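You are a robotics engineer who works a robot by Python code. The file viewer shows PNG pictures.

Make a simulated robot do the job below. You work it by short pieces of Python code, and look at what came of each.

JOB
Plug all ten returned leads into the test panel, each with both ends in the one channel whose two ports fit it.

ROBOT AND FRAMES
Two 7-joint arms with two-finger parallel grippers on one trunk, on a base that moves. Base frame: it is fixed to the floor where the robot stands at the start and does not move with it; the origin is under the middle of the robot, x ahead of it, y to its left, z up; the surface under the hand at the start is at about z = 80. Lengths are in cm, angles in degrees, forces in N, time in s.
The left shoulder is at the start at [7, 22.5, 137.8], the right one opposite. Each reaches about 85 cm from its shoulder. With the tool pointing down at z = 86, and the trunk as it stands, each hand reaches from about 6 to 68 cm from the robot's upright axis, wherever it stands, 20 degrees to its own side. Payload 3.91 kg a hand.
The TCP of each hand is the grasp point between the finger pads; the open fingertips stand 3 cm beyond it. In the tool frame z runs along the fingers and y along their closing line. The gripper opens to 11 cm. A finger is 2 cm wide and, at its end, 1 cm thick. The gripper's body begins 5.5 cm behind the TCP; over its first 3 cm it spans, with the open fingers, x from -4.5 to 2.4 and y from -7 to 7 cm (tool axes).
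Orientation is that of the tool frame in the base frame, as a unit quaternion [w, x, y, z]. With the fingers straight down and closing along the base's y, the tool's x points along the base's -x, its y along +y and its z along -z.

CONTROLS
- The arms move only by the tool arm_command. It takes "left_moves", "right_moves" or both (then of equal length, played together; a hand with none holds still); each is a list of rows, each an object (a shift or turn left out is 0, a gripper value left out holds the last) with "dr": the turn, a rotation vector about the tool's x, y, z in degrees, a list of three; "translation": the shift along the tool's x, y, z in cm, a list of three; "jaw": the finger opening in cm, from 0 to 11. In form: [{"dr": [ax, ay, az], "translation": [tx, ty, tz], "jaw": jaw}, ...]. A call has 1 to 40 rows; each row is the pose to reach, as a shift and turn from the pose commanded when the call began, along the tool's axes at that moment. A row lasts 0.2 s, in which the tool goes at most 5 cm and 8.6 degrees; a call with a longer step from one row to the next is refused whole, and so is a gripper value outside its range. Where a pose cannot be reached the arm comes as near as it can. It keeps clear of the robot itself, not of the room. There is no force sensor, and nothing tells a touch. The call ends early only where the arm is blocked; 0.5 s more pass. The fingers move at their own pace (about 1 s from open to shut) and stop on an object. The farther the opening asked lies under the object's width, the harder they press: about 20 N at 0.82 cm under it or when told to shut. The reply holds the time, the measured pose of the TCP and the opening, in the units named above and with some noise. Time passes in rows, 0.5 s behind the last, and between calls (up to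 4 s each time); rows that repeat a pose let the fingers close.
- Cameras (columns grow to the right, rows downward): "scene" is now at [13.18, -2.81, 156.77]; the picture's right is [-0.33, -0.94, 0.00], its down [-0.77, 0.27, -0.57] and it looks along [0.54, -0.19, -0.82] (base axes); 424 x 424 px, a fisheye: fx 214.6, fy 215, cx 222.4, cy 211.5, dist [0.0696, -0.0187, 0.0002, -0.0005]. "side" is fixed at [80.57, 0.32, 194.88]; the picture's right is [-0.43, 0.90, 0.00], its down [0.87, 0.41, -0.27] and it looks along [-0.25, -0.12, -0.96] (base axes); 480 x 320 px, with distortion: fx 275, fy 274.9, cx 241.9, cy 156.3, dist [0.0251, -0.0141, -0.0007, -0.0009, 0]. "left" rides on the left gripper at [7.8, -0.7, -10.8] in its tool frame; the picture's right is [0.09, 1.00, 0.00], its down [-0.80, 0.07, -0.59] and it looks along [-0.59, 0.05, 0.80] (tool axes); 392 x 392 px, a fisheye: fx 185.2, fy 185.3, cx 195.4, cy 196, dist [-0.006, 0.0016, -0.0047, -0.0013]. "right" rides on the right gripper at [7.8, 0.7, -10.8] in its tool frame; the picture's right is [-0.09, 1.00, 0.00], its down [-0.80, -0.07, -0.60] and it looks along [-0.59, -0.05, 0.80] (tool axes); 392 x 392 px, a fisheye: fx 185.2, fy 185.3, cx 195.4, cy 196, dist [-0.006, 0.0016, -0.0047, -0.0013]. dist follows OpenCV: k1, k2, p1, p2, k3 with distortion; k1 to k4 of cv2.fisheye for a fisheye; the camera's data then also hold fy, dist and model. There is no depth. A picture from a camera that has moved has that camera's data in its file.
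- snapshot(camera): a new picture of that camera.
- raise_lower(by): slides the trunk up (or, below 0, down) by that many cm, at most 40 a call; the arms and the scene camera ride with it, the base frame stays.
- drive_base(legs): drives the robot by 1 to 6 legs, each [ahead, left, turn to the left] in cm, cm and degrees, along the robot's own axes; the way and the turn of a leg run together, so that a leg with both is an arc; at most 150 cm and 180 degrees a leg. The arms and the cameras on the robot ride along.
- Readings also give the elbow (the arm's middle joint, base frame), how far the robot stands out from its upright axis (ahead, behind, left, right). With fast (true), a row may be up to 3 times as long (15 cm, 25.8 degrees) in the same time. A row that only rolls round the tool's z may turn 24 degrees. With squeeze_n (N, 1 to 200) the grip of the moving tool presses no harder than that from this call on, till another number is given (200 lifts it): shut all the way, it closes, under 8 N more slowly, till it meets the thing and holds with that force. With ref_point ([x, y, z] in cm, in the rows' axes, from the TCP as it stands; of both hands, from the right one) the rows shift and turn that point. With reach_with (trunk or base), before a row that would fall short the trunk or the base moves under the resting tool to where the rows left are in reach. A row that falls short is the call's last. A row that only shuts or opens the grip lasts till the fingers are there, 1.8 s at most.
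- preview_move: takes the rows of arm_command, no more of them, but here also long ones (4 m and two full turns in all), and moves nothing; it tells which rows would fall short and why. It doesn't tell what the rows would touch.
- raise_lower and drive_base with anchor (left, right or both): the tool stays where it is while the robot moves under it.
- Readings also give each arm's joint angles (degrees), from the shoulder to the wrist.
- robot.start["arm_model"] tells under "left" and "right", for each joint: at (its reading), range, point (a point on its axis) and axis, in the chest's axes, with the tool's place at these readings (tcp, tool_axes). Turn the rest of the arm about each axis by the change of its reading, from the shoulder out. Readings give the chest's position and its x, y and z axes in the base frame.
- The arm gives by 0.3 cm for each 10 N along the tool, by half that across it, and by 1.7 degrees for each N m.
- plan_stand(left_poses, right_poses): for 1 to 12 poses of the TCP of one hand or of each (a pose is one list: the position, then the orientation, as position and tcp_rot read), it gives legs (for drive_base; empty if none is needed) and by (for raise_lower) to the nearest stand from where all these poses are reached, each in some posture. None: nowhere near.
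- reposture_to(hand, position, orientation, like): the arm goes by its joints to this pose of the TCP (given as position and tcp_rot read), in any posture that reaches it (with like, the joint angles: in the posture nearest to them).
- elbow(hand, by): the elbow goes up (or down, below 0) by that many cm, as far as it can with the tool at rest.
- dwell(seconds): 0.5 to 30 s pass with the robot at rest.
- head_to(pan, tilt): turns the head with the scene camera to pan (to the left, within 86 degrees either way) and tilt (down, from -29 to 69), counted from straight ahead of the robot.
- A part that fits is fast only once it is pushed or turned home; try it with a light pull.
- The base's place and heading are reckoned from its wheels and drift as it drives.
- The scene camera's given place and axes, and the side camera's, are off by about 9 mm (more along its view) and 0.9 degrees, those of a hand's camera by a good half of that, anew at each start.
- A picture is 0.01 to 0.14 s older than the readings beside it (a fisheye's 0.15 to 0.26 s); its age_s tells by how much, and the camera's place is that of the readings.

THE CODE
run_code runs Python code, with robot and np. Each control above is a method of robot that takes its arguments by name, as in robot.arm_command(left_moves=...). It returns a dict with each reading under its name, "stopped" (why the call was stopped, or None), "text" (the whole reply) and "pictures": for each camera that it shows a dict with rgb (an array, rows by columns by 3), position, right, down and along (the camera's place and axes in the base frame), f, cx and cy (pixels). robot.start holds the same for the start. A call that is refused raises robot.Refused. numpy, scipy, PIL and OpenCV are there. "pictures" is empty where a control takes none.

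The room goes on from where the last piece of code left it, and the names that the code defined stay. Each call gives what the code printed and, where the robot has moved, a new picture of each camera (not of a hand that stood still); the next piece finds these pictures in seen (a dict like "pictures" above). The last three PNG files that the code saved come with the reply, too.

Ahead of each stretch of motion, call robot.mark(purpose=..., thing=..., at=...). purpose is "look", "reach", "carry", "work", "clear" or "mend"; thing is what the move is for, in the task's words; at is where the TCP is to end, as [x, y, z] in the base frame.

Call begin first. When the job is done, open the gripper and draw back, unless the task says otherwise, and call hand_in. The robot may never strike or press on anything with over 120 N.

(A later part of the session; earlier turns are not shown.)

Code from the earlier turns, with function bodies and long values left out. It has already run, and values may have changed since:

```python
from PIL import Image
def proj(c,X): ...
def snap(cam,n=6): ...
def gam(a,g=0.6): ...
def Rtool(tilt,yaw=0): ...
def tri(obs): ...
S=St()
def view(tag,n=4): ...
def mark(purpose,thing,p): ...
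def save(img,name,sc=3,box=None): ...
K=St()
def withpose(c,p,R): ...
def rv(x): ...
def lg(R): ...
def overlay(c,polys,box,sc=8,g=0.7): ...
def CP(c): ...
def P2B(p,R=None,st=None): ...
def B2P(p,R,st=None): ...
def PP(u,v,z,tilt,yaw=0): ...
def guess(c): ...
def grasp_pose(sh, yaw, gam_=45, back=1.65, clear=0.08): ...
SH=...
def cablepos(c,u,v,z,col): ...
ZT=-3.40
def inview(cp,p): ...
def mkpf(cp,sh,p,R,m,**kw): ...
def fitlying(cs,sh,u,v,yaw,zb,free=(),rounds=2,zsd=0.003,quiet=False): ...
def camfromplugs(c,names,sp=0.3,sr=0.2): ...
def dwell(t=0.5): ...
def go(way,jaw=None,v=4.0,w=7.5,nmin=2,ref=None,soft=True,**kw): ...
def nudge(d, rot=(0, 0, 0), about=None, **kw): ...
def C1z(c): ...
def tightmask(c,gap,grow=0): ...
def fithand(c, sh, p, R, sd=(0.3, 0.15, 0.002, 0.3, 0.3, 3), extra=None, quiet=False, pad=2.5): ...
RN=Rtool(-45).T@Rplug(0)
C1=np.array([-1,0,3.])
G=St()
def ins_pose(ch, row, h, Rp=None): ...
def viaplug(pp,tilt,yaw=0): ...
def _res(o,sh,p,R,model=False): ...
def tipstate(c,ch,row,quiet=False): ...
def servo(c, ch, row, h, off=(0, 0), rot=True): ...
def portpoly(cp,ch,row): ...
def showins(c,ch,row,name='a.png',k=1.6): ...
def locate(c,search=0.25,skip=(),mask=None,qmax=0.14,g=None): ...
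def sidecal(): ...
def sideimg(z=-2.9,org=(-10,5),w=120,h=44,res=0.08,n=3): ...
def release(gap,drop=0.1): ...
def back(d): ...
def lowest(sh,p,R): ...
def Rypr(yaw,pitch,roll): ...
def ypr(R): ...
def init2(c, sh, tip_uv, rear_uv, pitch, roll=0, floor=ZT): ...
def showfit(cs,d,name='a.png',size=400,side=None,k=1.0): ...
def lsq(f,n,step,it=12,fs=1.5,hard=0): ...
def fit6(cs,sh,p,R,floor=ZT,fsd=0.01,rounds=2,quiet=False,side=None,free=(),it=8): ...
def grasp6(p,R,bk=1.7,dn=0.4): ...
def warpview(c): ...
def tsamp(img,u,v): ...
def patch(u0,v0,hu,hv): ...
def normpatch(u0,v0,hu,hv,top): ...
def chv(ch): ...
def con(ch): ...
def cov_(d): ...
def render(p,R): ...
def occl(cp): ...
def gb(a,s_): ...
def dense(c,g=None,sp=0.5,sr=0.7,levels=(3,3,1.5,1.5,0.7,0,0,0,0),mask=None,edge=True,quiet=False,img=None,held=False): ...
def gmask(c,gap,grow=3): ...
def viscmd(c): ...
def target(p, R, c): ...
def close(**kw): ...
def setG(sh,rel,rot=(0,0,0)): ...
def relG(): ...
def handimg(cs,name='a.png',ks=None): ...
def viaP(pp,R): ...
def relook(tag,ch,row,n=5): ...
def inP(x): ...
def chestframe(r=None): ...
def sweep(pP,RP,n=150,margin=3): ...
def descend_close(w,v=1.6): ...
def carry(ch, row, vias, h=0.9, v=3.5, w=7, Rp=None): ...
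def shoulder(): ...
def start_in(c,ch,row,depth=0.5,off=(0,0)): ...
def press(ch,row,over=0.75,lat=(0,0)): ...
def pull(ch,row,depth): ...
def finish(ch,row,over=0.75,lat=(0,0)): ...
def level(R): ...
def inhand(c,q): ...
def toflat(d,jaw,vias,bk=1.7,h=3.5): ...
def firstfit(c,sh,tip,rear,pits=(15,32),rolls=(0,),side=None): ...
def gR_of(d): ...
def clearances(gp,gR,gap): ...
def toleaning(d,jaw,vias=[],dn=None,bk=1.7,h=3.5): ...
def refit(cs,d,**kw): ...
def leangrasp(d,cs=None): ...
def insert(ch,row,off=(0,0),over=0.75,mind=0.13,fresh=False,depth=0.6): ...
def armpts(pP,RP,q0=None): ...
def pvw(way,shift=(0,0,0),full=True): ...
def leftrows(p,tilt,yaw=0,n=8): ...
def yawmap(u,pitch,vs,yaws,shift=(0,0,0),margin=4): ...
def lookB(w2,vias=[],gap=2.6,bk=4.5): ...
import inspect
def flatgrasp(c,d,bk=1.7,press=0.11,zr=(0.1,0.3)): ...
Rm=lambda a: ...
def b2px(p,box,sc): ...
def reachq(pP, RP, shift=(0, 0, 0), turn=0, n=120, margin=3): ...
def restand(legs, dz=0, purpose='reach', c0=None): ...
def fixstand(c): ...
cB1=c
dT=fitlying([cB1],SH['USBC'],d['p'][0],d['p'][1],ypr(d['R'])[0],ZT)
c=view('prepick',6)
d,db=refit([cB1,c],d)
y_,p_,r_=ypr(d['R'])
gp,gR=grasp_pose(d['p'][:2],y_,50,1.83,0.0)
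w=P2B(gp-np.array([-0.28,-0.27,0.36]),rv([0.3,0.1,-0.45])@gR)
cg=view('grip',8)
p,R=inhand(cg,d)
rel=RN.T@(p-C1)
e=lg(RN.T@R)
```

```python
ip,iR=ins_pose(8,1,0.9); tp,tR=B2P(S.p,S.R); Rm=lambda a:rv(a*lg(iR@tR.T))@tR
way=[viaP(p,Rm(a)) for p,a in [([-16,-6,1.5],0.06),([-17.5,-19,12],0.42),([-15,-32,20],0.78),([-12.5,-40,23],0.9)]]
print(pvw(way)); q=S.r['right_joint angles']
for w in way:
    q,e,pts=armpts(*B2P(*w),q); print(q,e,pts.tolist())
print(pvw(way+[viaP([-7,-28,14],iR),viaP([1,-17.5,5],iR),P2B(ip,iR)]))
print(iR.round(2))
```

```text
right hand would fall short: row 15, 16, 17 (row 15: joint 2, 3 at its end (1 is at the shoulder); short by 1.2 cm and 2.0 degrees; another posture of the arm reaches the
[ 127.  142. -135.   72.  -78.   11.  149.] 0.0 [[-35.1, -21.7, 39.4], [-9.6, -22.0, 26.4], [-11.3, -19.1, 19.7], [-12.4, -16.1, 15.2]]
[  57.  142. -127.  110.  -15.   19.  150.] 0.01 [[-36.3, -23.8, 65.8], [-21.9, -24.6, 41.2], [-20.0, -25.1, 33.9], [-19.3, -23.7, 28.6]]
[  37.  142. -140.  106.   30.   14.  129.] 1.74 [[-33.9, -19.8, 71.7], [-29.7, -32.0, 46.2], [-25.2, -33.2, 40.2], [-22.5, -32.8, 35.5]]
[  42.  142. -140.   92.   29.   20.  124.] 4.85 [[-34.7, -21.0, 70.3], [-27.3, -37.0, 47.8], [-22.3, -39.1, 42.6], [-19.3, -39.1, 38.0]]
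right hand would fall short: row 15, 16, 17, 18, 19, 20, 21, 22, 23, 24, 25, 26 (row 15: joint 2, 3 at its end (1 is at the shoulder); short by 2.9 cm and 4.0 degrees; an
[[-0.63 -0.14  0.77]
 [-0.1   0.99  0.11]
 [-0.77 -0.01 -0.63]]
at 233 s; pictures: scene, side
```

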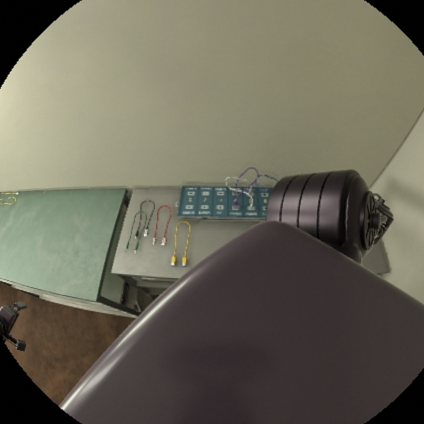

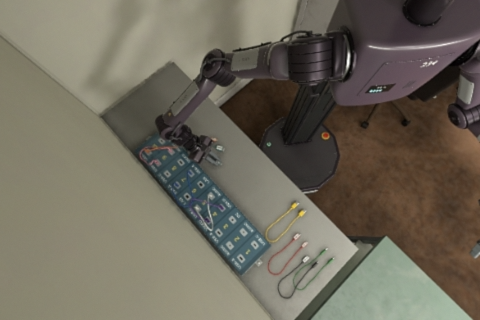

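```python
res=[]
for top in ([-12,-40,22],[-7,-40,22],[-10,-44,17]):
    for tl,yw in ((45,-40),(25,-40),(50,-15),(10,-50),(60,-30)):
        Rt=Rtool(tl,yw); R0=B2P(S.p,S.R)[1]; Rk=lambda a:rv(a*lg(Rt@R0.T))@R0
        way=[viaP([-16,-6,1.5],Rk(0.06)),viaP([-16,-18,10],Rk(0.45)),viaP([(top[0]-16)/2,-31,top[2]-5],Rk(0.85)),viaP(top,Rt)]
        t1=pvw(way); t2=pvw(way+[viaP([-6,-27,13],rv(0.6*lg(iR@Rt.T))@Rt),viaP([1,-17.5,5],iR),P2B(ip,iR)]) if 'every' in t1 else ''
        print(top,tl,yw,t1[:110],'|',t2[:110])
```

```text
[-12, -40, 22] 45 -40 every row is in reach | every row is in reach
[-12, -40, 22] 25 -40 every row is in reach | every row is in reach
[-12, -40, 22] 50 -15 right hand would fall short: row 15, 16, 17 (row 15: joint 2, 3 at its end (1 is at the shoulder); short by 0. | 
[-12, -40, 22] 10 -50 every row is in reach | every row is in reach
[-12, -40, 22] 60 -30 right hand would fall short: row 15, 16, 17 (row 15: joint 2, 3 at its end (1 is at the shoulder); short by 2. | 
[-7, -40, 22] 45 -40 every row is in reach | every row is in reach
[-7, -40, 22] 25 -40 every row is in reach | every row is in reach
[-7, -40, 22] 50 -15 every row is in reach | right hand would fall short: row 21, 22, 23, 24, 25, 26 (row 21: joint 2, 3 at its end (1 is at the shoulder);
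[-7, -40, 22] 10 -50 every row is in reach | right hand would fall short: row 23, 24, 25 (row 23: joint 2, 3 at its end (1 is at the shoulder); short by 2.
[-7, -40, 22] 60 -30 every row is in reach | right hand would fall short: row 18, 19, 20, 21, 22, 23, 24, 25, 26 (row 18: joint 2, 3 at its end (1 is at th
[-10, -44, 17] 45 -40 every row is in reach | right hand would fall short: row 23, 24, 25 (row 23: joint 2, 3 at its end (1 is at the shoulder); short by 4.
[-10, -44, 17] 25 -40 every row is in reach | every row is in reach
[-10, -44, 17] 50 -15 right hand would fall short: row 15, 16, 17, 18 (row 15: joint 2, 3 at its end (1 is at the shoulder); short b | 
[-10, -44, 17] 10 -50 every row is in reach | right hand would fall short: row 23, 24, 25 (row 23: joint 2, 3 at its end (1 is at the shoulder); short by 2.
[-10, -44, 17] 60 -30 right hand would fall short: row 14, 15, 16, 17, 18 (row 14: joint 2, 3 at its end (1 is at the shoulder); sho |
at 233 s; pictures: scene, side
```

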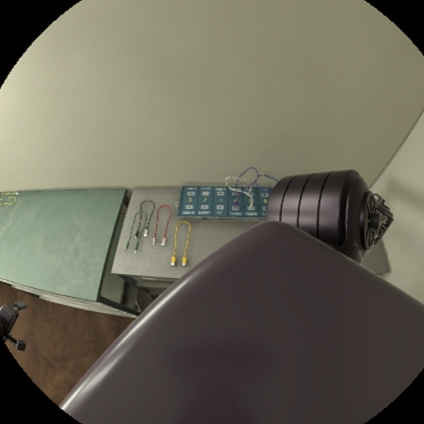

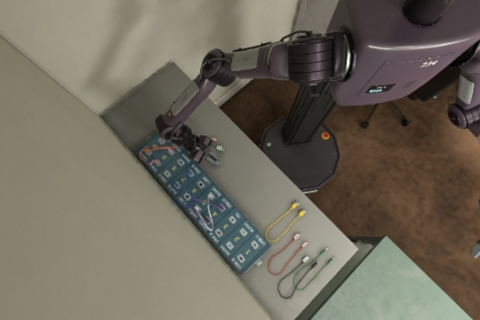

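```python
top=[-12,-40,22]; Rt=Rtool(25,-40); R0=B2P(S.p,S.R)[1]; Rk=lambda a:rv(a*lg(Rt@R0.T))@R0
way=[viaP([-16,-6,1.5],Rk(0.06)),viaP([-16,-18,10],Rk(0.45)),viaP([-14,-31,17],Rk(0.85)),viaP(top,Rt)]
mark('mend',S.thing,way[-1][0]); go(way,ref=G.p,v=3.0,w=7)
c=view('mid',6); dense(c,guess(c),sr=0.7,held=True)
Image.fromarray(sideimg(org=(-12,-22),w=56,h=40,res=0.05,n=8)).save('c.png'); save(gam(c['rgb'],0.8),'b.png',3)
```

```text
t 237.0 rows 18 tcp [ 63.87 -32.08 109.68] meas-cmd [-0.11 -0.06  0.37] [-0.19 -0.16 -0.24] gap 1.1 q [37.5, 144.9, -124.7, 100.9, -3.5, 7.8, 153.7] chest 137.76
mid px 4878 edge 1 rms 4.2 last 0.001 sd 0.127 0.19 tool [-13.31 -39.21  26.36] vis-read [-0.44  0.16  0.2 ] [-0.41  0.08 -0.07] vis-cmd [-0.54  0.1   0.56] [-0.69 -0.06 -0.38]
at 237 s; pictures: scene, right, side, c.png, b.png
```

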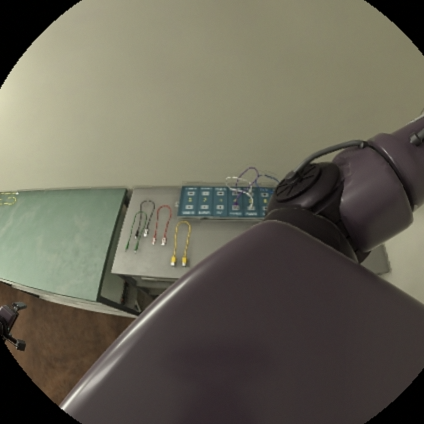

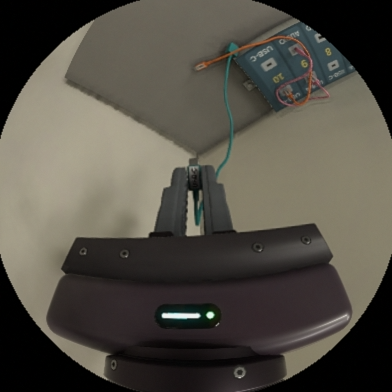

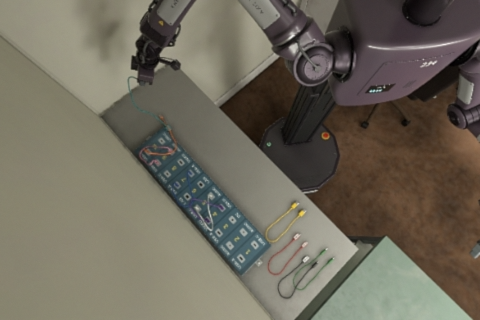

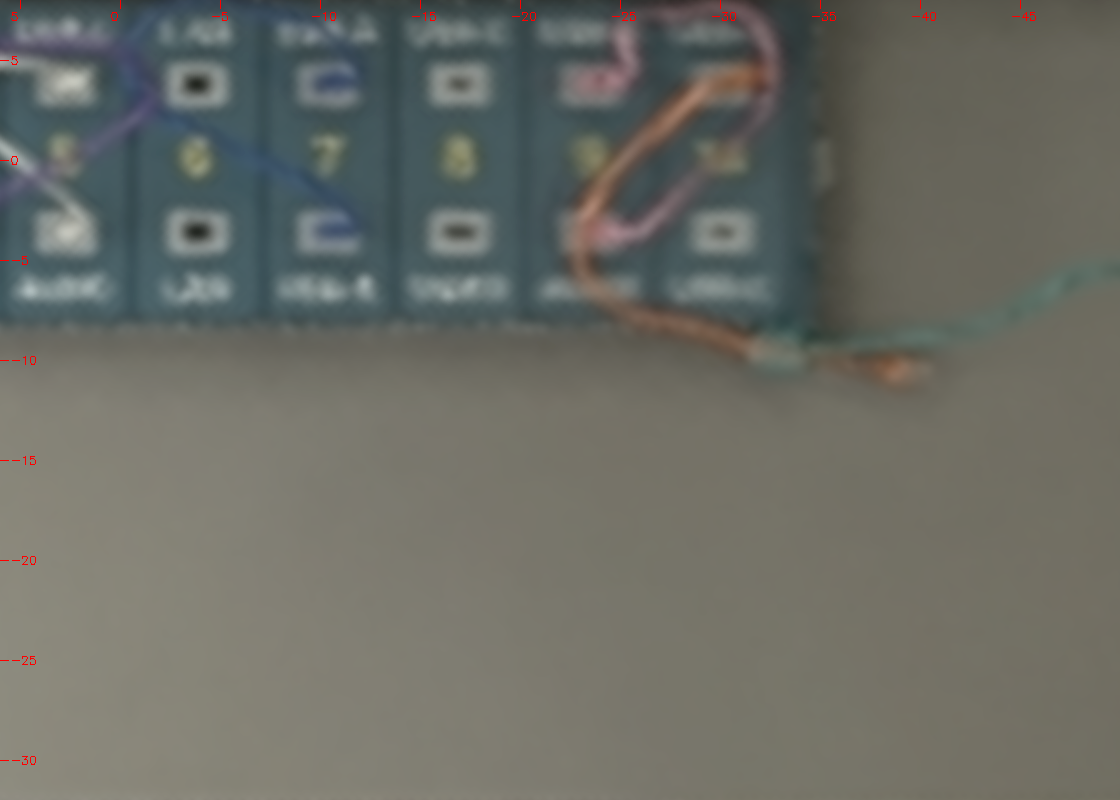

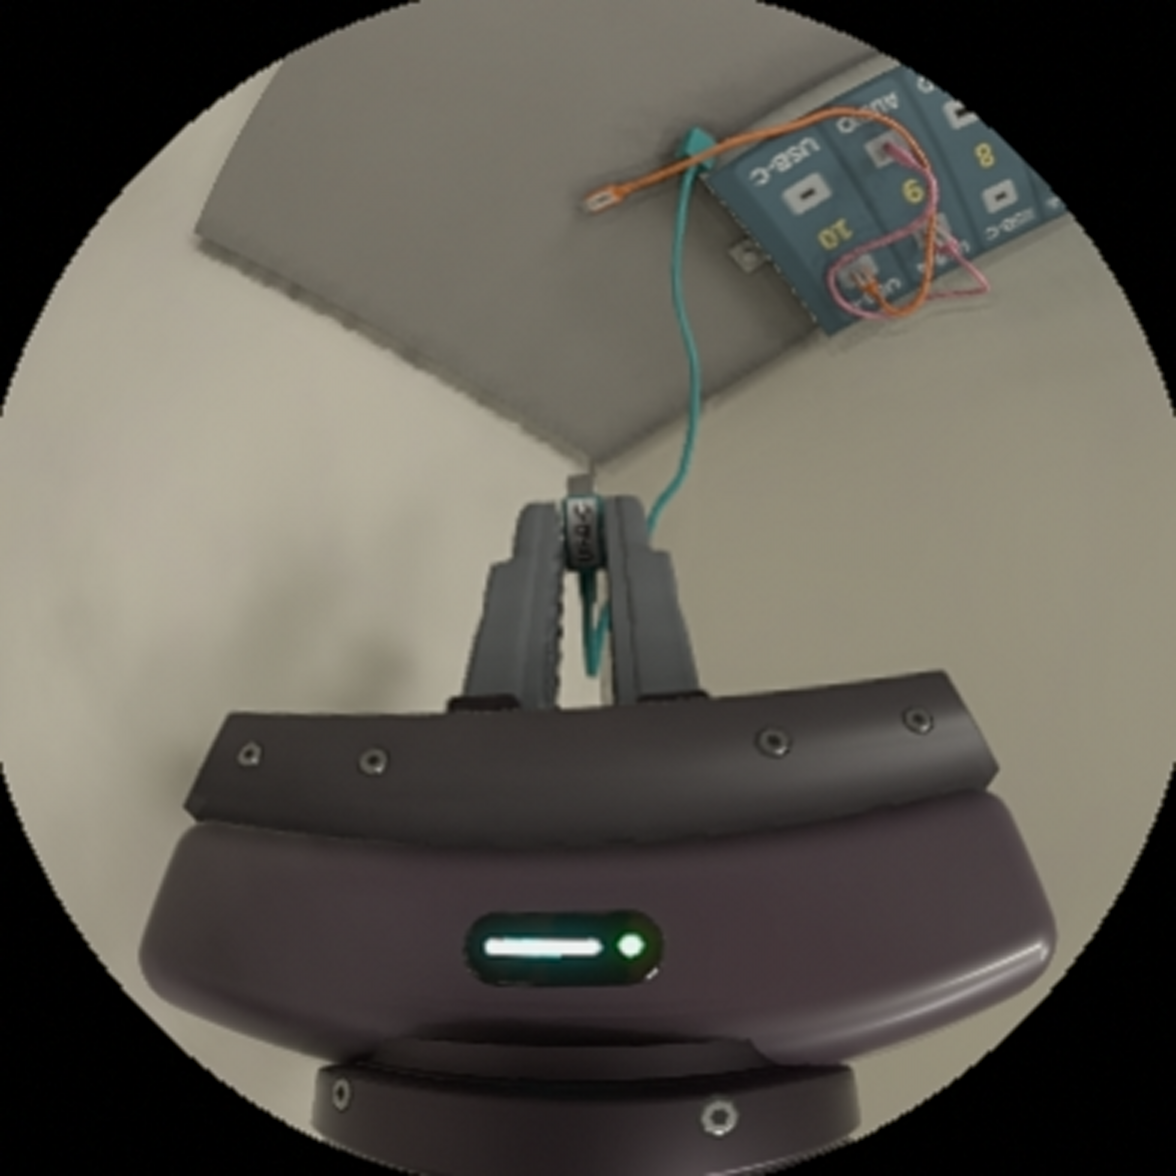

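```python
cM=view('mid2',12); dense(cM,guess(cM),sr=0.7,held=True)
c2=dict(cM); c2['rgb']=cM['rgb']*1.5
Image.fromarray(overlay(c2,[],(185,25,285,105),14,0.85)).save('b.png')
spic=withpose(snap('side',16),*K.side)
c0=proj(spic,np.array([-10.,-34,-2])); bx=(int(c0[0]-20),int(c0[1]-20),int(c0[0]+20),int(c0[1]+20)); print(bx)
c3=dict(spic); c3['rgb']=spic['rgb']*1.5
Image.fromarray(overlay(c3,[],bx,24,0.85)).save('a.png')
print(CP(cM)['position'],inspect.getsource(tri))
```

```text
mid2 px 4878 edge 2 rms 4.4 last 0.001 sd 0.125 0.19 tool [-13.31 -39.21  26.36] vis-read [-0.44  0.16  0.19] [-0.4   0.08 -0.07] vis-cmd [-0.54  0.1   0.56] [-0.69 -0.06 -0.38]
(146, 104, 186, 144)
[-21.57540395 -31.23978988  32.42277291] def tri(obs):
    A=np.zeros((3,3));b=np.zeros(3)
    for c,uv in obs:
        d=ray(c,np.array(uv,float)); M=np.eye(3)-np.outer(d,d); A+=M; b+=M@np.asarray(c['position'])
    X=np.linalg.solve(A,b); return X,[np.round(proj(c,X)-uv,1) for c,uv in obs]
at 237 s; pictures: b.png, a.png
```

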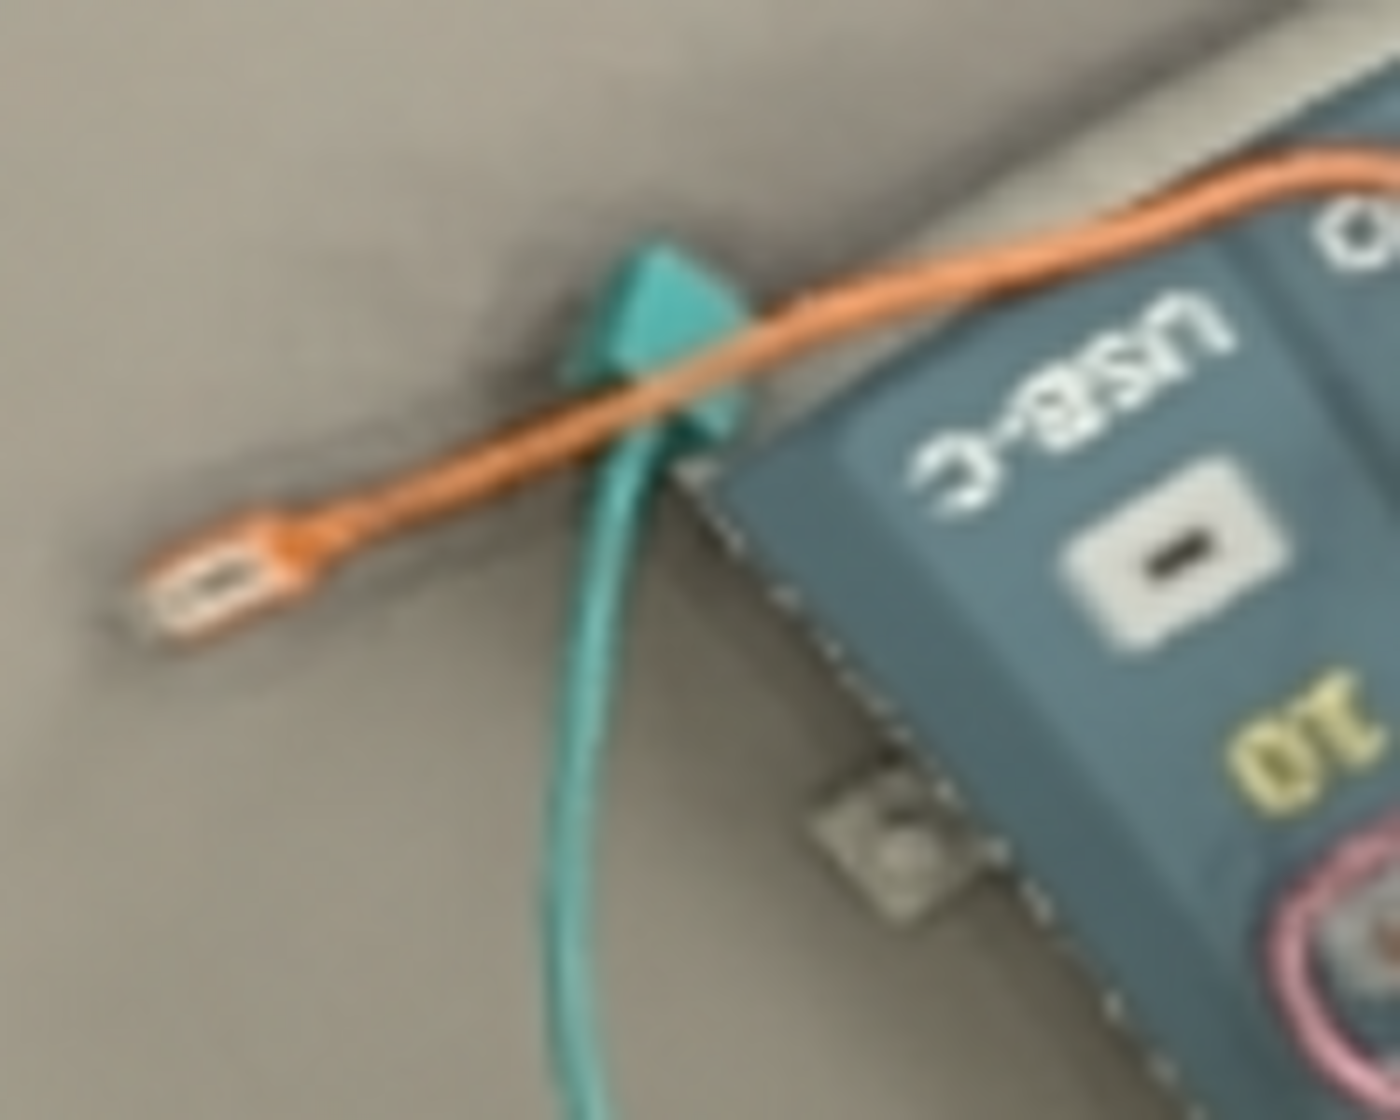

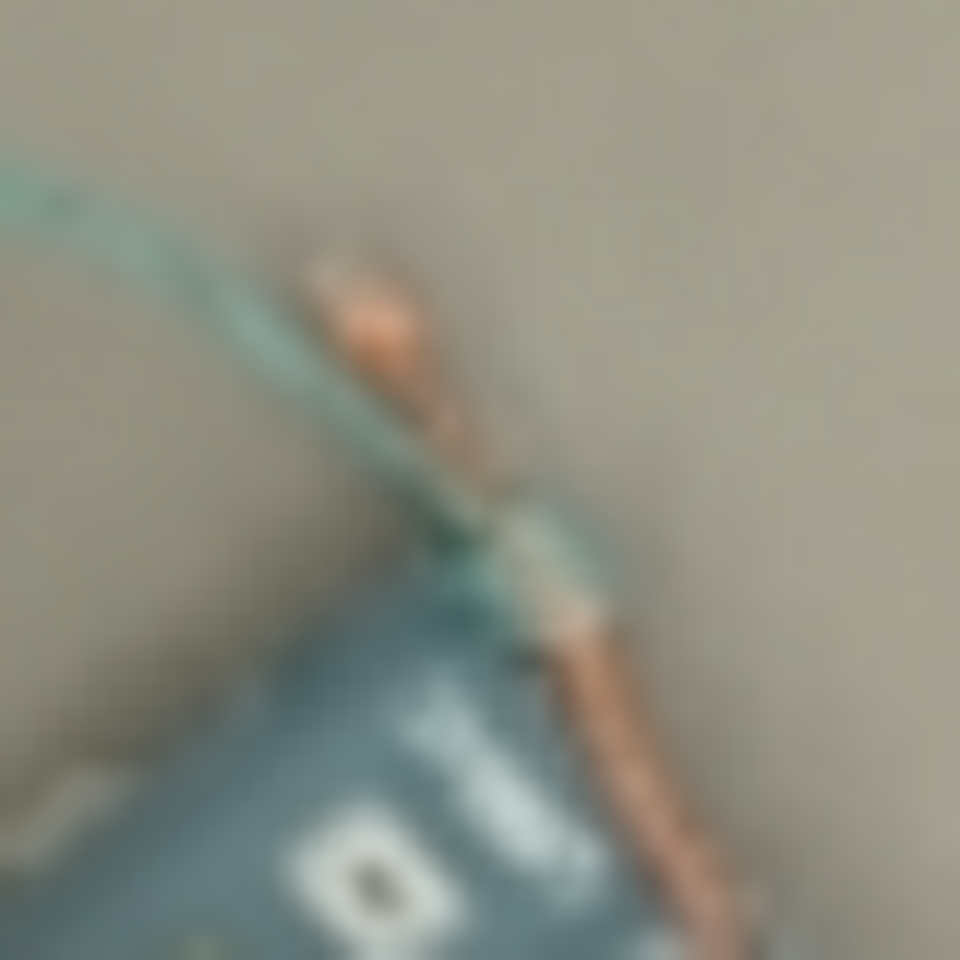

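```python
ip,iR=ins_pose(8,1,0.9)
def W(p,t,y): return viaP(p,Rtool(t,y))
opts={'a':[W([-10,-42,29],35,-45)],
'b':[W([-10,-42,29],25,-55)],
'c':[W([-10,-42,29],40,-60)],
'd':[W([-8,-43,29],30,-50)]}
for k,wy in opts.items():
    print(k,pvw(wy)[:120])
    for t2,y2 in ((30,-60),(20,-45),(10,-60),(40,-70)):
        w2=wy+[W([-20,-41,28],t2,y2),W([-21,-25,22],t2,y2*0.8)]
        t=pvw(w2); t3=pvw(w2+[W([-10,-15,12],40,-10),viaP([1,-16,5],iR),P2B(ip,iR)]) if 'every' in t else ''
        print('    ',t2,y2,t[:110],'|',t3[:110])
```

```text
a every row is in reach
     30 -60 right hand would fall short: row 4, 5, 6, 7, 8, 9 (row 4: joint 2, 7 at its end (1 is at the shoulder); short  | 
     20 -45 every row is in reach | every row is in reach
     10 -60 right hand would fall short: row 5, 6, 7, 8, 9, 10, 11, 12 (row 5: joint 2, 7 at its end (1 is at the shoulder | 
     40 -70 right hand would fall short: row 5, 6, 7, 8, 9, 10, 11, 12 (row 5: joint 2, 7 at its end (1 is at the shoulder | 
b every row is in reach
     30 -60 right hand would fall short: row 4, 5, 6, 7, 8, 9, 10, 11 (row 4: joint 2, 7 at its end (1 is at the shoulder) | 
     20 -45 every row is in reach | every row is in reach
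     10 -60 right hand would fall short: row 4, 5, 6, 7, 8, 9, 10, 11 (row 4: joint 2, 7 at its end (1 is at the shoulder) | 
     40 -70 right hand would fall short: row 4, 5, 6, 7, 8, 9, 10, 11, 12 (row 4: joint 2, 7 at its end (1 is at the shoul | 
c right hand would fall short: row 4, 5 (row 4: joint 2, 7 at its end (1 is at the shoulder); short by 1.1 cm and 4.0 degr
     30 -60 right hand would fall short: row 4, 5, 6, 7, 8, 9, 10, 11 (row 4: joint 2, 7 at its end (1 is at the shoulder) | 
     20 -45 right hand would fall short: row 4, 5, 6 (row 4: joint 2, 7 at its end (1 is at the shoulder); short by 1.3 cm | 
     10 -60 right hand would fall short: row 4, 5, 6, 7, 8, 9, 10, 11, 12, 13, 14 (row 4: joint 2, 7 at its end (1 is at t | 
     40 -70 right hand would fall short: row 4, 5, 6, 7, 8, 9, 10, 11, 12 (row 4: joint 2, 7 at its end (1 is at the shoul | 
d every row is in reach
     30 -60 right hand would fall short: row 5, 6, 7, 8, 9, 10, 11, 12 (row 5: joint 2, 7 at its end (1 is at the shoulder | 
     20 -45 every row is in reach | every row is in reach
     10 -60 right hand would fall short: row 6, 7, 8, 9, 10, 11, 12 (row 6: joint 2, 7 at its end (1 is at the shoulder);  | 
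     40 -70 right hand would fall short: row 5, 6, 7, 8, 9, 10, 11, 12 (row 5: joint 2, 7 at its end (1 is at the shoulder |
at 237 s; pictures: scene, side
```

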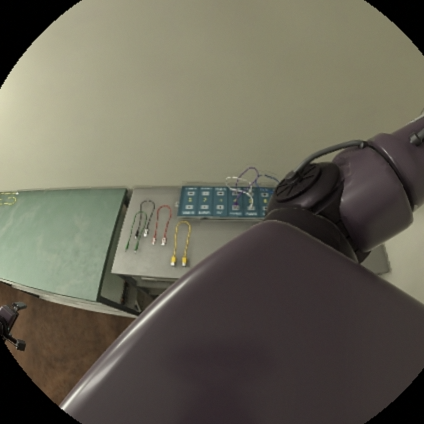

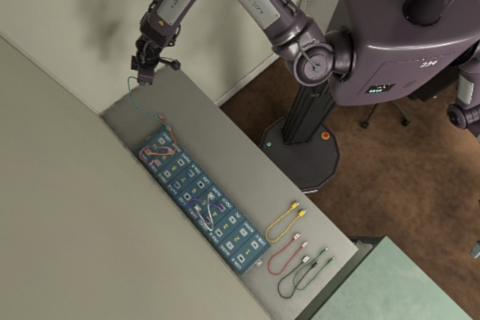

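```python
wy=[W([-11,-41,29],30,-42)]; mark('mend',S.thing,wy[0][0]); go(wy,ref=G.p,v=1.6)
c=view('mid',6); dense(c,guess(c),sr=0.7,held=True)
Image.fromarray(sideimg(org=(-12,-27),w=56,h=40,res=0.05,n=8)).save('c.png'); c2=dict(c); c2['rgb']=c['rgb']*1.4
Image.fromarray(overlay(c2,[],(160,20,340,200),6,0.85)).save('b.png')
```

```text
t 238.5 rows 7 tcp [ 64.51 -32.93 116.4 ] meas-cmd [-0.25 -0.15  0.19] [ 0.02 -0.12  0.27] gap 1.1 q [20.7, 147.0, -123.6, 104.1, 9.5, 8.8, 164.1] chest 137.84
mid px 3359 edge 2 rms 4.5 last 0.001 sd 0.22 0.33 tool [-12.53 -40.18  33.07] vis-read [-0.38  0.03  0.13] [-0.06  0.05 -0.04] vis-cmd [-0.53 -0.12  0.38] [-0.09 -0.09  0.14]
at 240 s; pictures: scene, right, side, c.png, b.png
```

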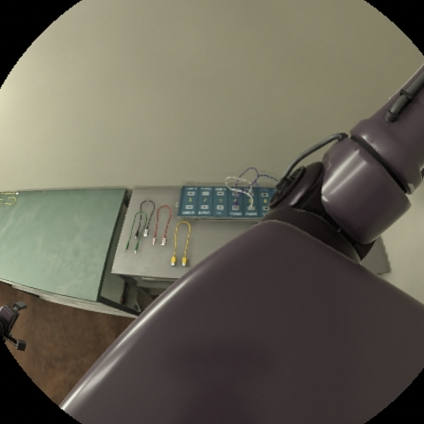

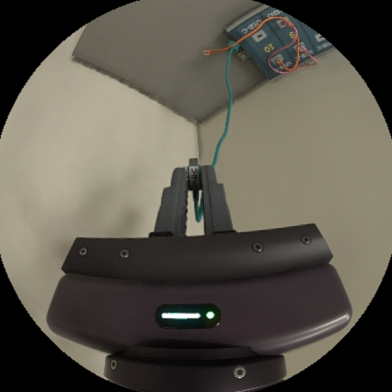

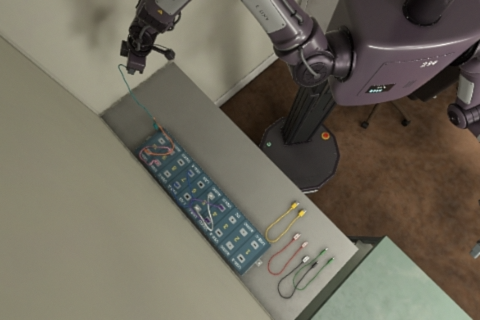

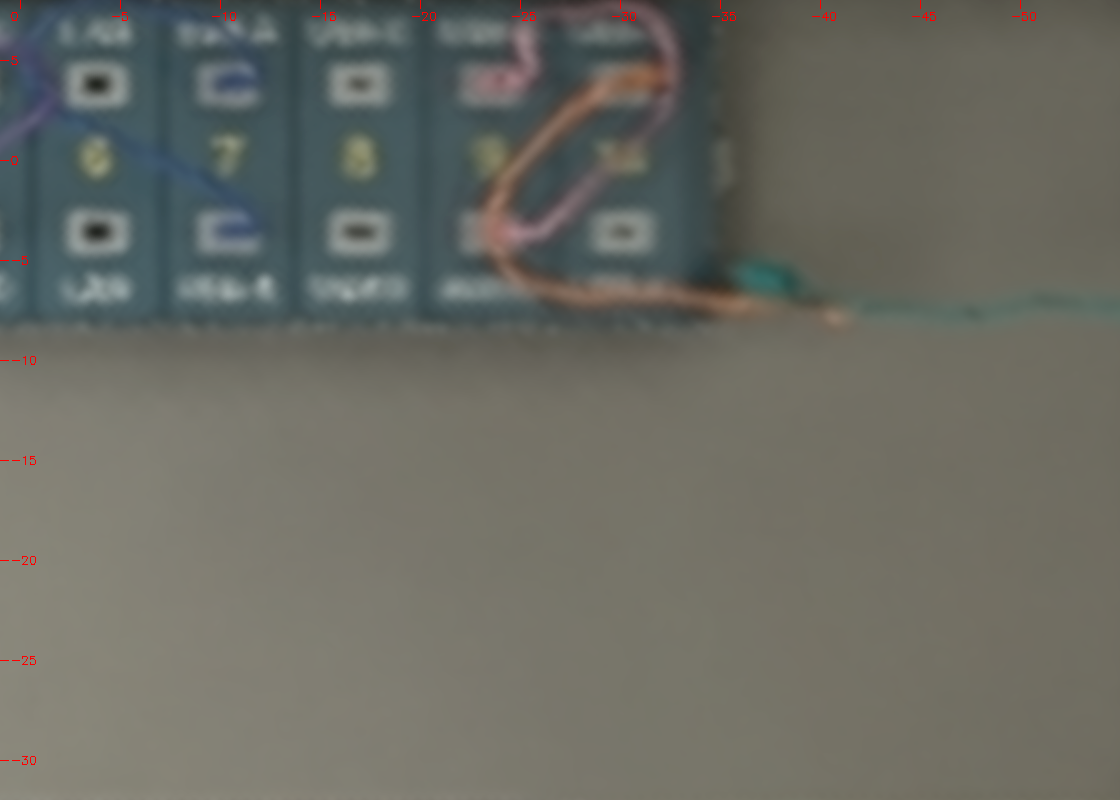

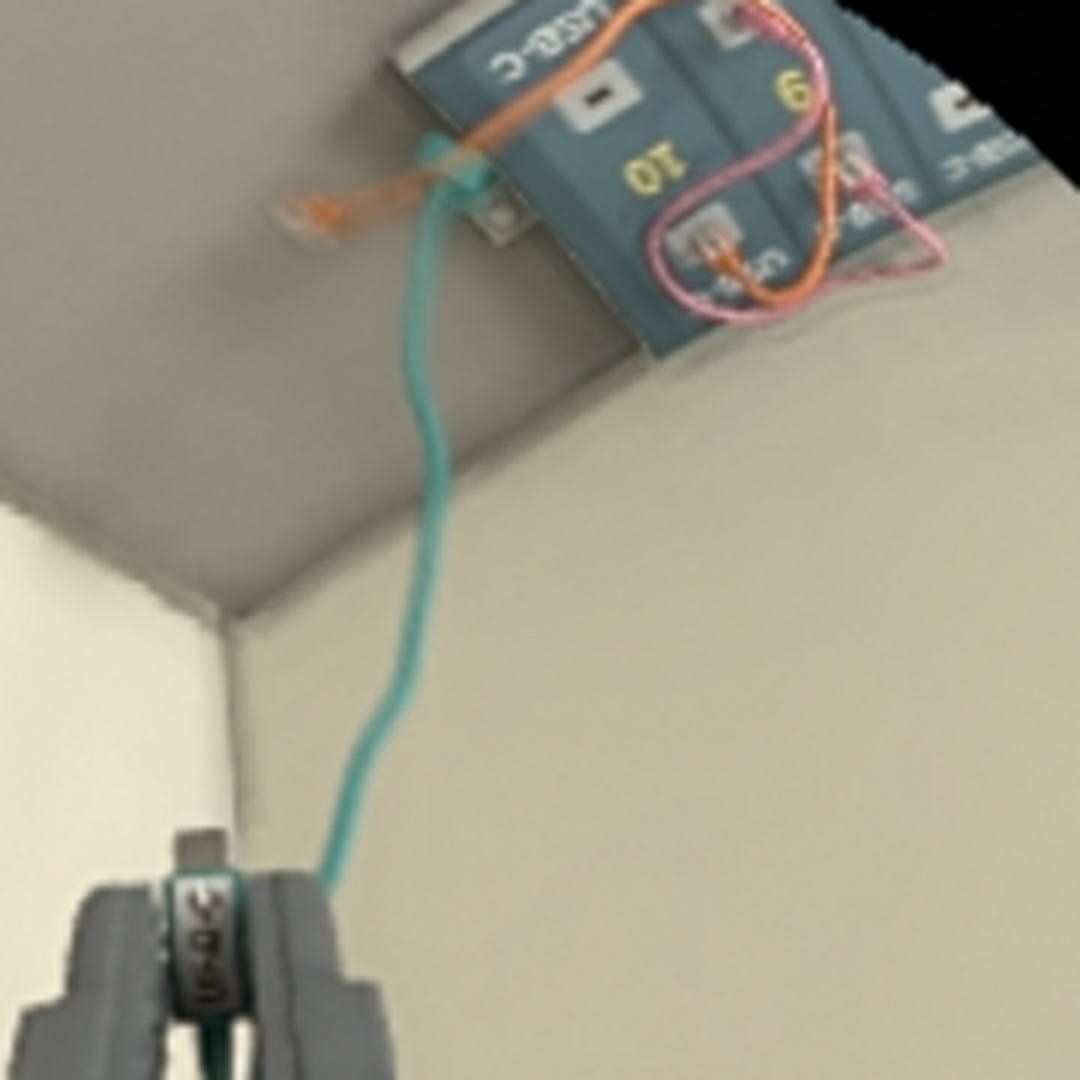

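```python
cM=view('mid2',4); dense(cM,guess(cM),sr=0.7,held=True,quiet=True)
sp=S.sidepic
print('V',tri([(CP(cM),(235.3,47)),(sp,proj(sp,np.array([-6,-37.2,-2.9])))]))
print('orange plug',tri([(CP(cM),(210.8,55.5)),(sp,proj(sp,np.array([-7.9,-40.8,-2.9])))]))
c2=dict(cM); c2['rgb']=cM['rgb']*1.4
Image.fromarray(overlay(c2,[],(190,15,300,95),10,0.85)).save('b.png')
for t2,y2 in ((30,-42),(20,-45),(20,-35),(10,-35)):
    w2=[W([-17,-45,27.5],(t2+30)/2,y2),W([-23,-47,26],t2,y2)]; w3=[W([-26,-36,24],t2,y2),W([-24,-22,20],t2,y2*0.8)]
    t=pvw(w2); t3=pvw(w2+w3+[W([-11,-14,12],38,-10),viaP([1,-16,5],iR),P2B(ip,iR)]) if 'every' in t else ''
    print('    ',t2,y2,t[:110],'|',t3[:110])
```

```text
V (array([ -5.78293617, -34.19779386,   3.00651644]), [array([ 0. , -0.4]), array([-0.2, -0. ])])
orange plug (array([ -7.35974725, -38.75419938,   1.7966203 ]), [array([ 0.3, -2.7]), array([-1.4, -0.4])])
     30 -42 right hand would fall short: row 6 (row 6: joint 2, 3 at its end (1 is at the shoulder); short by 1.0 cm and 0 | 
     20 -45 every row is in reach | every row is in reach
     20 -35 every row is in reach | every row is in reach
     10 -35 every row is in reach | every row is in reach
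at 240 s; pictures: scene, side, b.png
```

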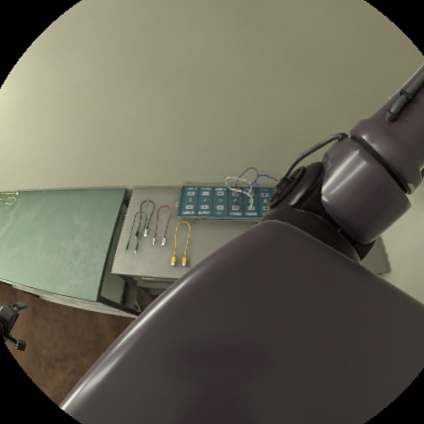

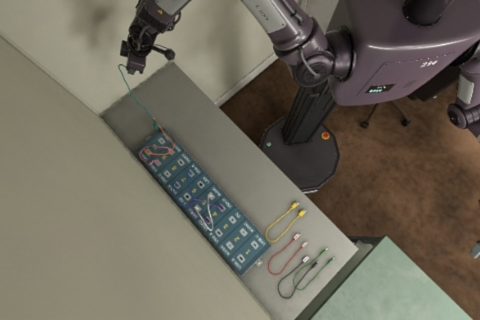

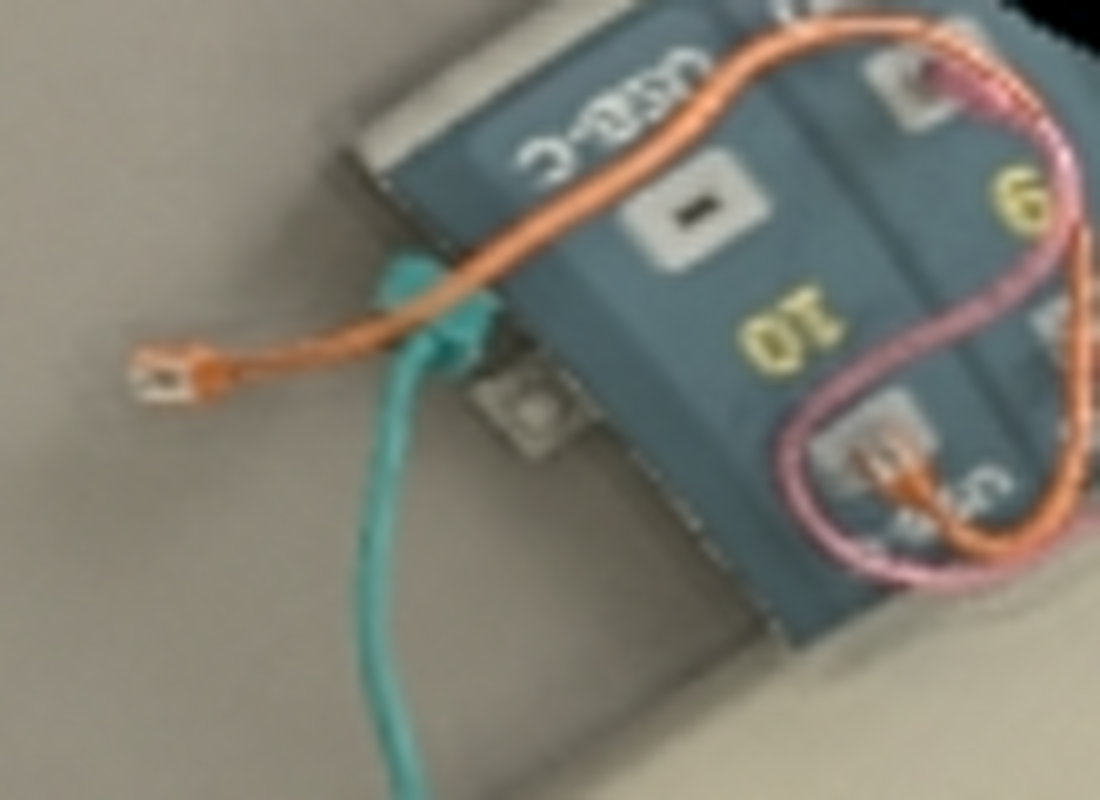

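```python
wy=[W([-18,-45,27.5],24,-40),W([-26,-47,26.5],18,-38)]; print(pvw(wy)); mark('mend',S.thing,wy[-1][0]); go(wy,ref=G.p,v=2.0); dwell()
c=view('mid',4); dense(c,guess(c),sr=0.7,held=True)
Image.fromarray(sideimg(org=(-14,-30),w=56,h=40,res=0.05,n=6)).save('c.png'); c2=dict(c); c2['rgb']=c['rgb']*1.4
Image.fromarray(overlay(c2,[],(160,20,340,200),6,0.85)).save('b.png')
```

```text
right hand would fall short: row 6 (row 6: joint 2, 3 at its end (1 is at the shoulder); short by 1.7 cm and 1.0 degrees; another posture of the arm reaches the last pose
Traceback (most recent call last):
  File "code131", line 1, in <module>
    wy=[W([-18,-45,27.5],24,-40),W([-26,-47,26.5],18,-38)]; print(pvw(wy)); mark('mend',S.thing,wy[-1][0]); go(wy,ref=G.p,v=2.0); dwell()
                                                                                                            ~~^^^^^^^^^^^^^^^^^^
  File "code29", line 8, in go
    return play(ps,jw,**kw)
  File "code13", line 38, in play
    if 'every row is in reach' not in pv['text']: raise RuntimeError(pv['text'])
                                                  ^^^^^^^^^^^^^^^^^^^^^^^^^^^^^^
RuntimeError: right hand would fall short: row 9, 10, 11 (row 9: joint 2, 3 at its end (1 is at the shoulder); short by 0.9 cm and 1.0 degrees; another posture of the arm reaches the last pose; with reach_with the robot looks for a place from which the rows are in reach)
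at 240 s; pictures: scene, side
```

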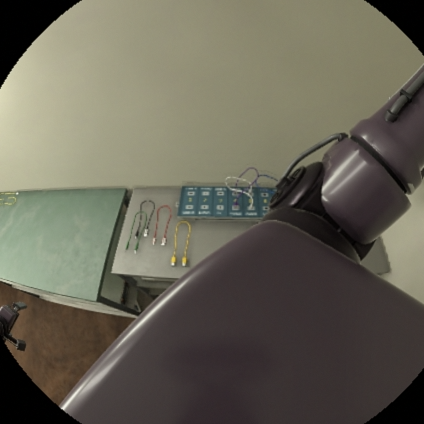

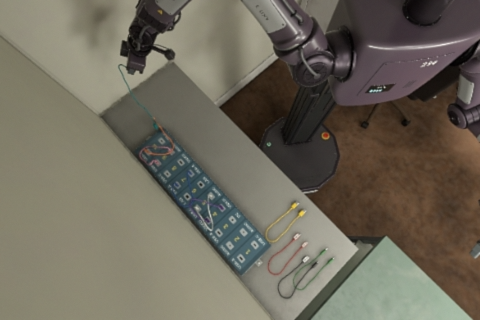

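```python
for t2,y2,z2 in ((12,-38,26.5),(8,-35,27),(5,-35,27),(12,-45,26),(0,-30,28)):
    wy=[W([-18,-45,27.8],(30+t2)/2,-40),W([-25.5,-47,z2],t2,y2)]; t=pvw(wy); print(t2,y2,t[:100])
    if 'every' in t: break
mark('mend',S.thing,wy[-1][0]); go(wy,ref=G.p,v=2.0); dwell()
c=view('mid',4); dense(c,guess(c),sr=0.7,held=True)
Image.fromarray(sideimg(org=(-14,-30),w=56,h=40,res=0.05,n=6)).save('c.png'); c2=dict(c); c2['rgb']=c['rgb']*1.4
Image.fromarray(overlay(c2,[],(160,20,340,200),6,0.85)).save('b.png')
```

```text
12 -38 every row is in reach
t 242.8 rows 11 tcp [ 50.93 -39.62 114.09] meas-cmd [-0.17 -0.1   0.14] [-0.34 -0.25 -0.32] gap 1.1 q [33.7, 144.8, -147.2, 88.6, 16.4, 33.3, 151.7] chest 137.89
t 243.5 meas-cmd [-0.15 -0.1   0.14] [-0.34 -0.25 -0.32] gap 1.1 [33.7, 144.8, -147.1, 88.7, 16.4, 33.3, 151.7]
mid px 3032 edge 7 rms 4.7 last 0.0 sd 0.128 0.15 tool [-26.   -46.9   30.29] vis-read [-0.3  -0.04 -0.32] [-0.06 -0.31  0.25] vis-cmd [-0.39 -0.02 -0.14] [-0.52 -0.64 -0.07]
at 247 s; pictures: scene, right, side, c.png, b.png
```

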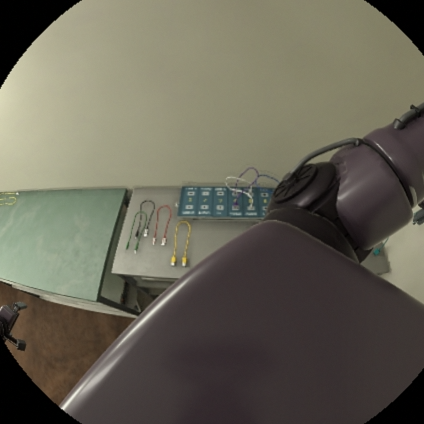

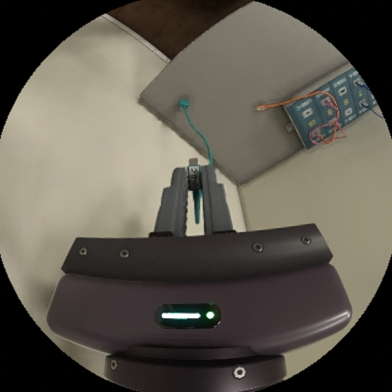

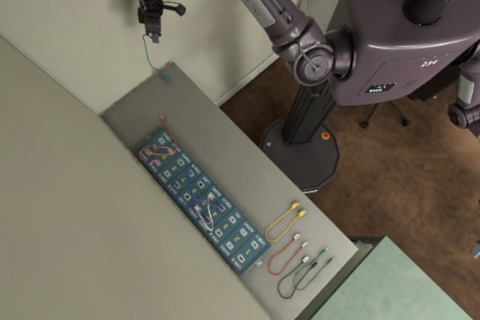

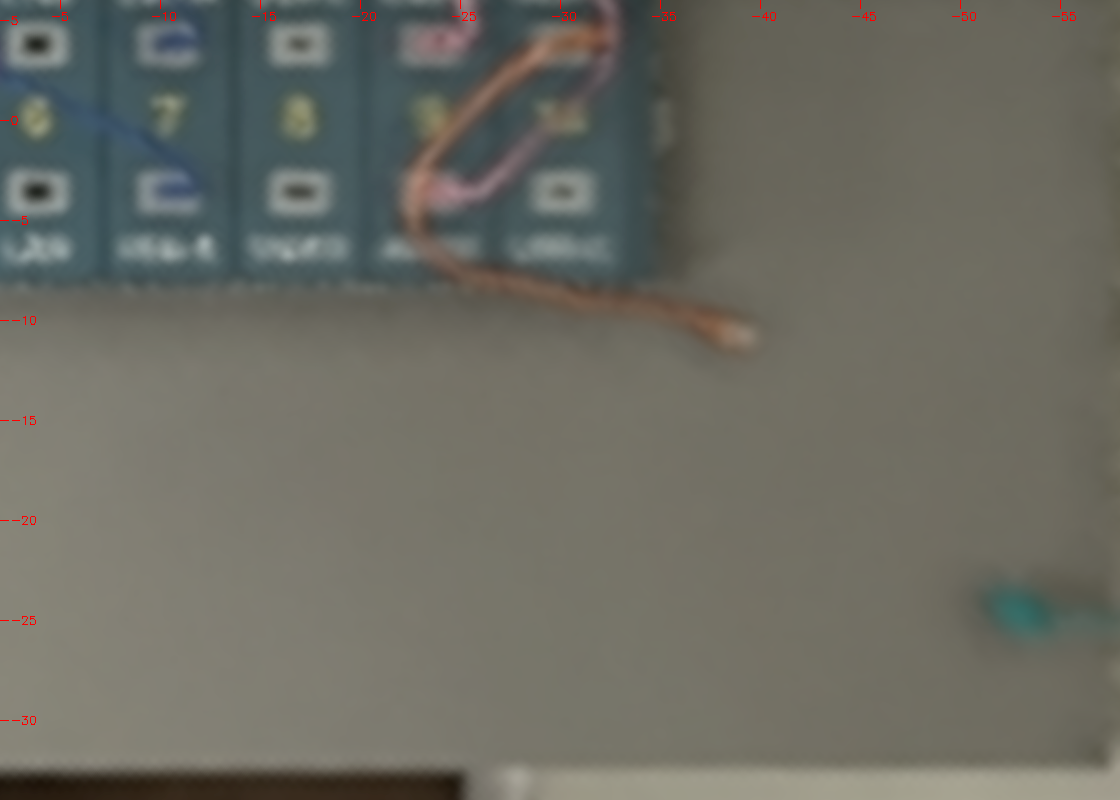

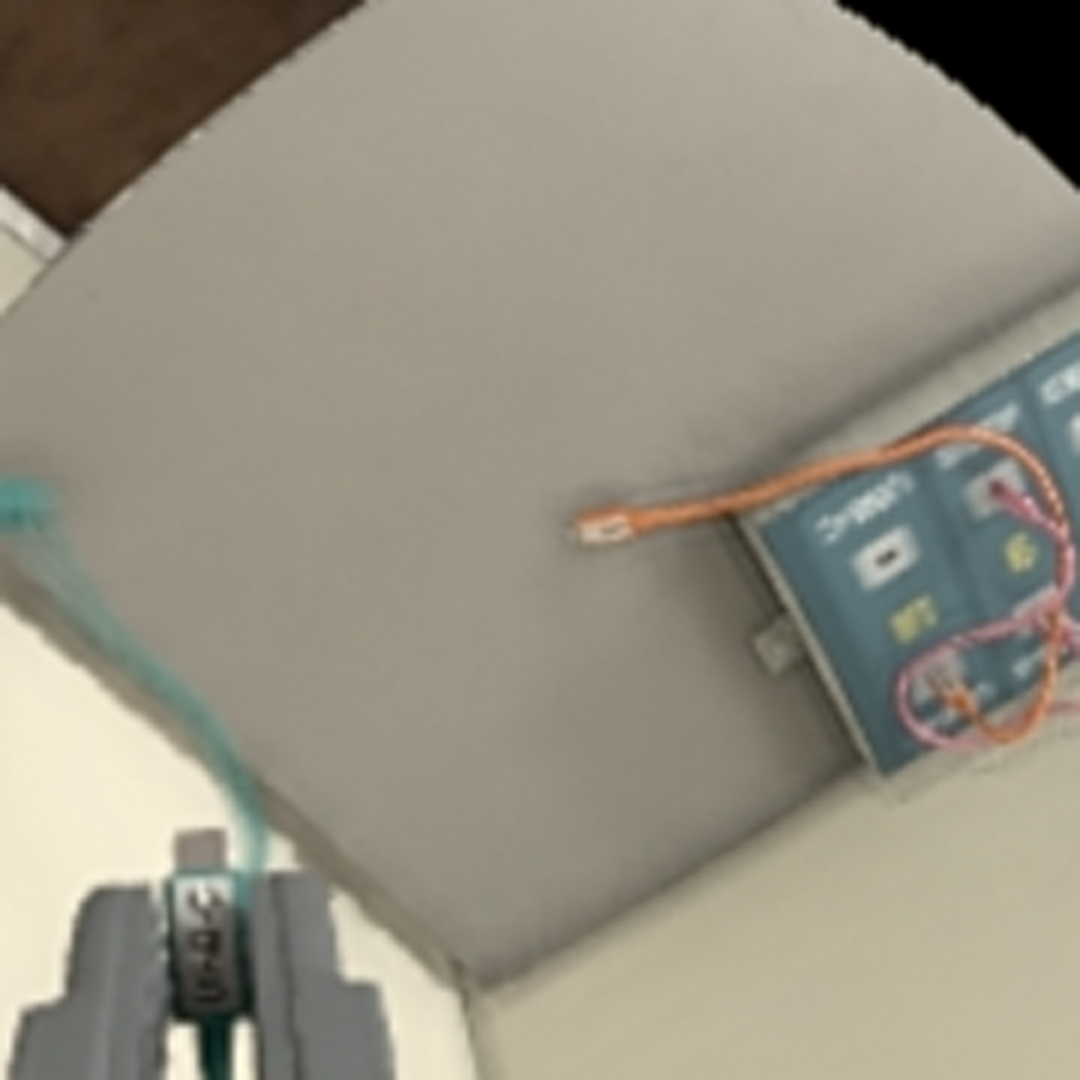

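```python
G.p,G.R=fithand(c,G.sh,G.p,G.R,sd=(0.3,0.03,0.002,5,0.01,0.5)); print(relG()); handimg([cg,c])
ip,iR=ins_pose(8,1,0.9)
cands=[[W([-23,-32,26],12,-30),W([-22,-16,24],15,-20),W([-16,-11,16],28,-5),W([-6,-14,8],45,5)],
[W([-22,-32,25],12,-25),W([-21,-18,21],15,-10),W([-16,-10,14],28,5),W([-6,-14,7],45,8)],
[W([-22,-32,24],15,-20),W([-21,-16,19],20,0),W([-16,-8,13],30,8),W([-6,-13,7],45,8)]]
for wy in cands: print(pvw(wy+[viaP([2,-16,3.5],iR),P2B(ip,iR)]))
```

```text
in hand: change [-0.05  -0.005 -0.     4.865 -0.     0.592] rms 0.69 shoulder in tool [ 0.624 -0.026  3.85 ]
(array([1.749, 0.026, 0.548]), array([13. , -5.8,  0.9]))
every row is in reach
every row is in reach
every row is in reach
at 247 s; pictures: scene, side, a.png
```

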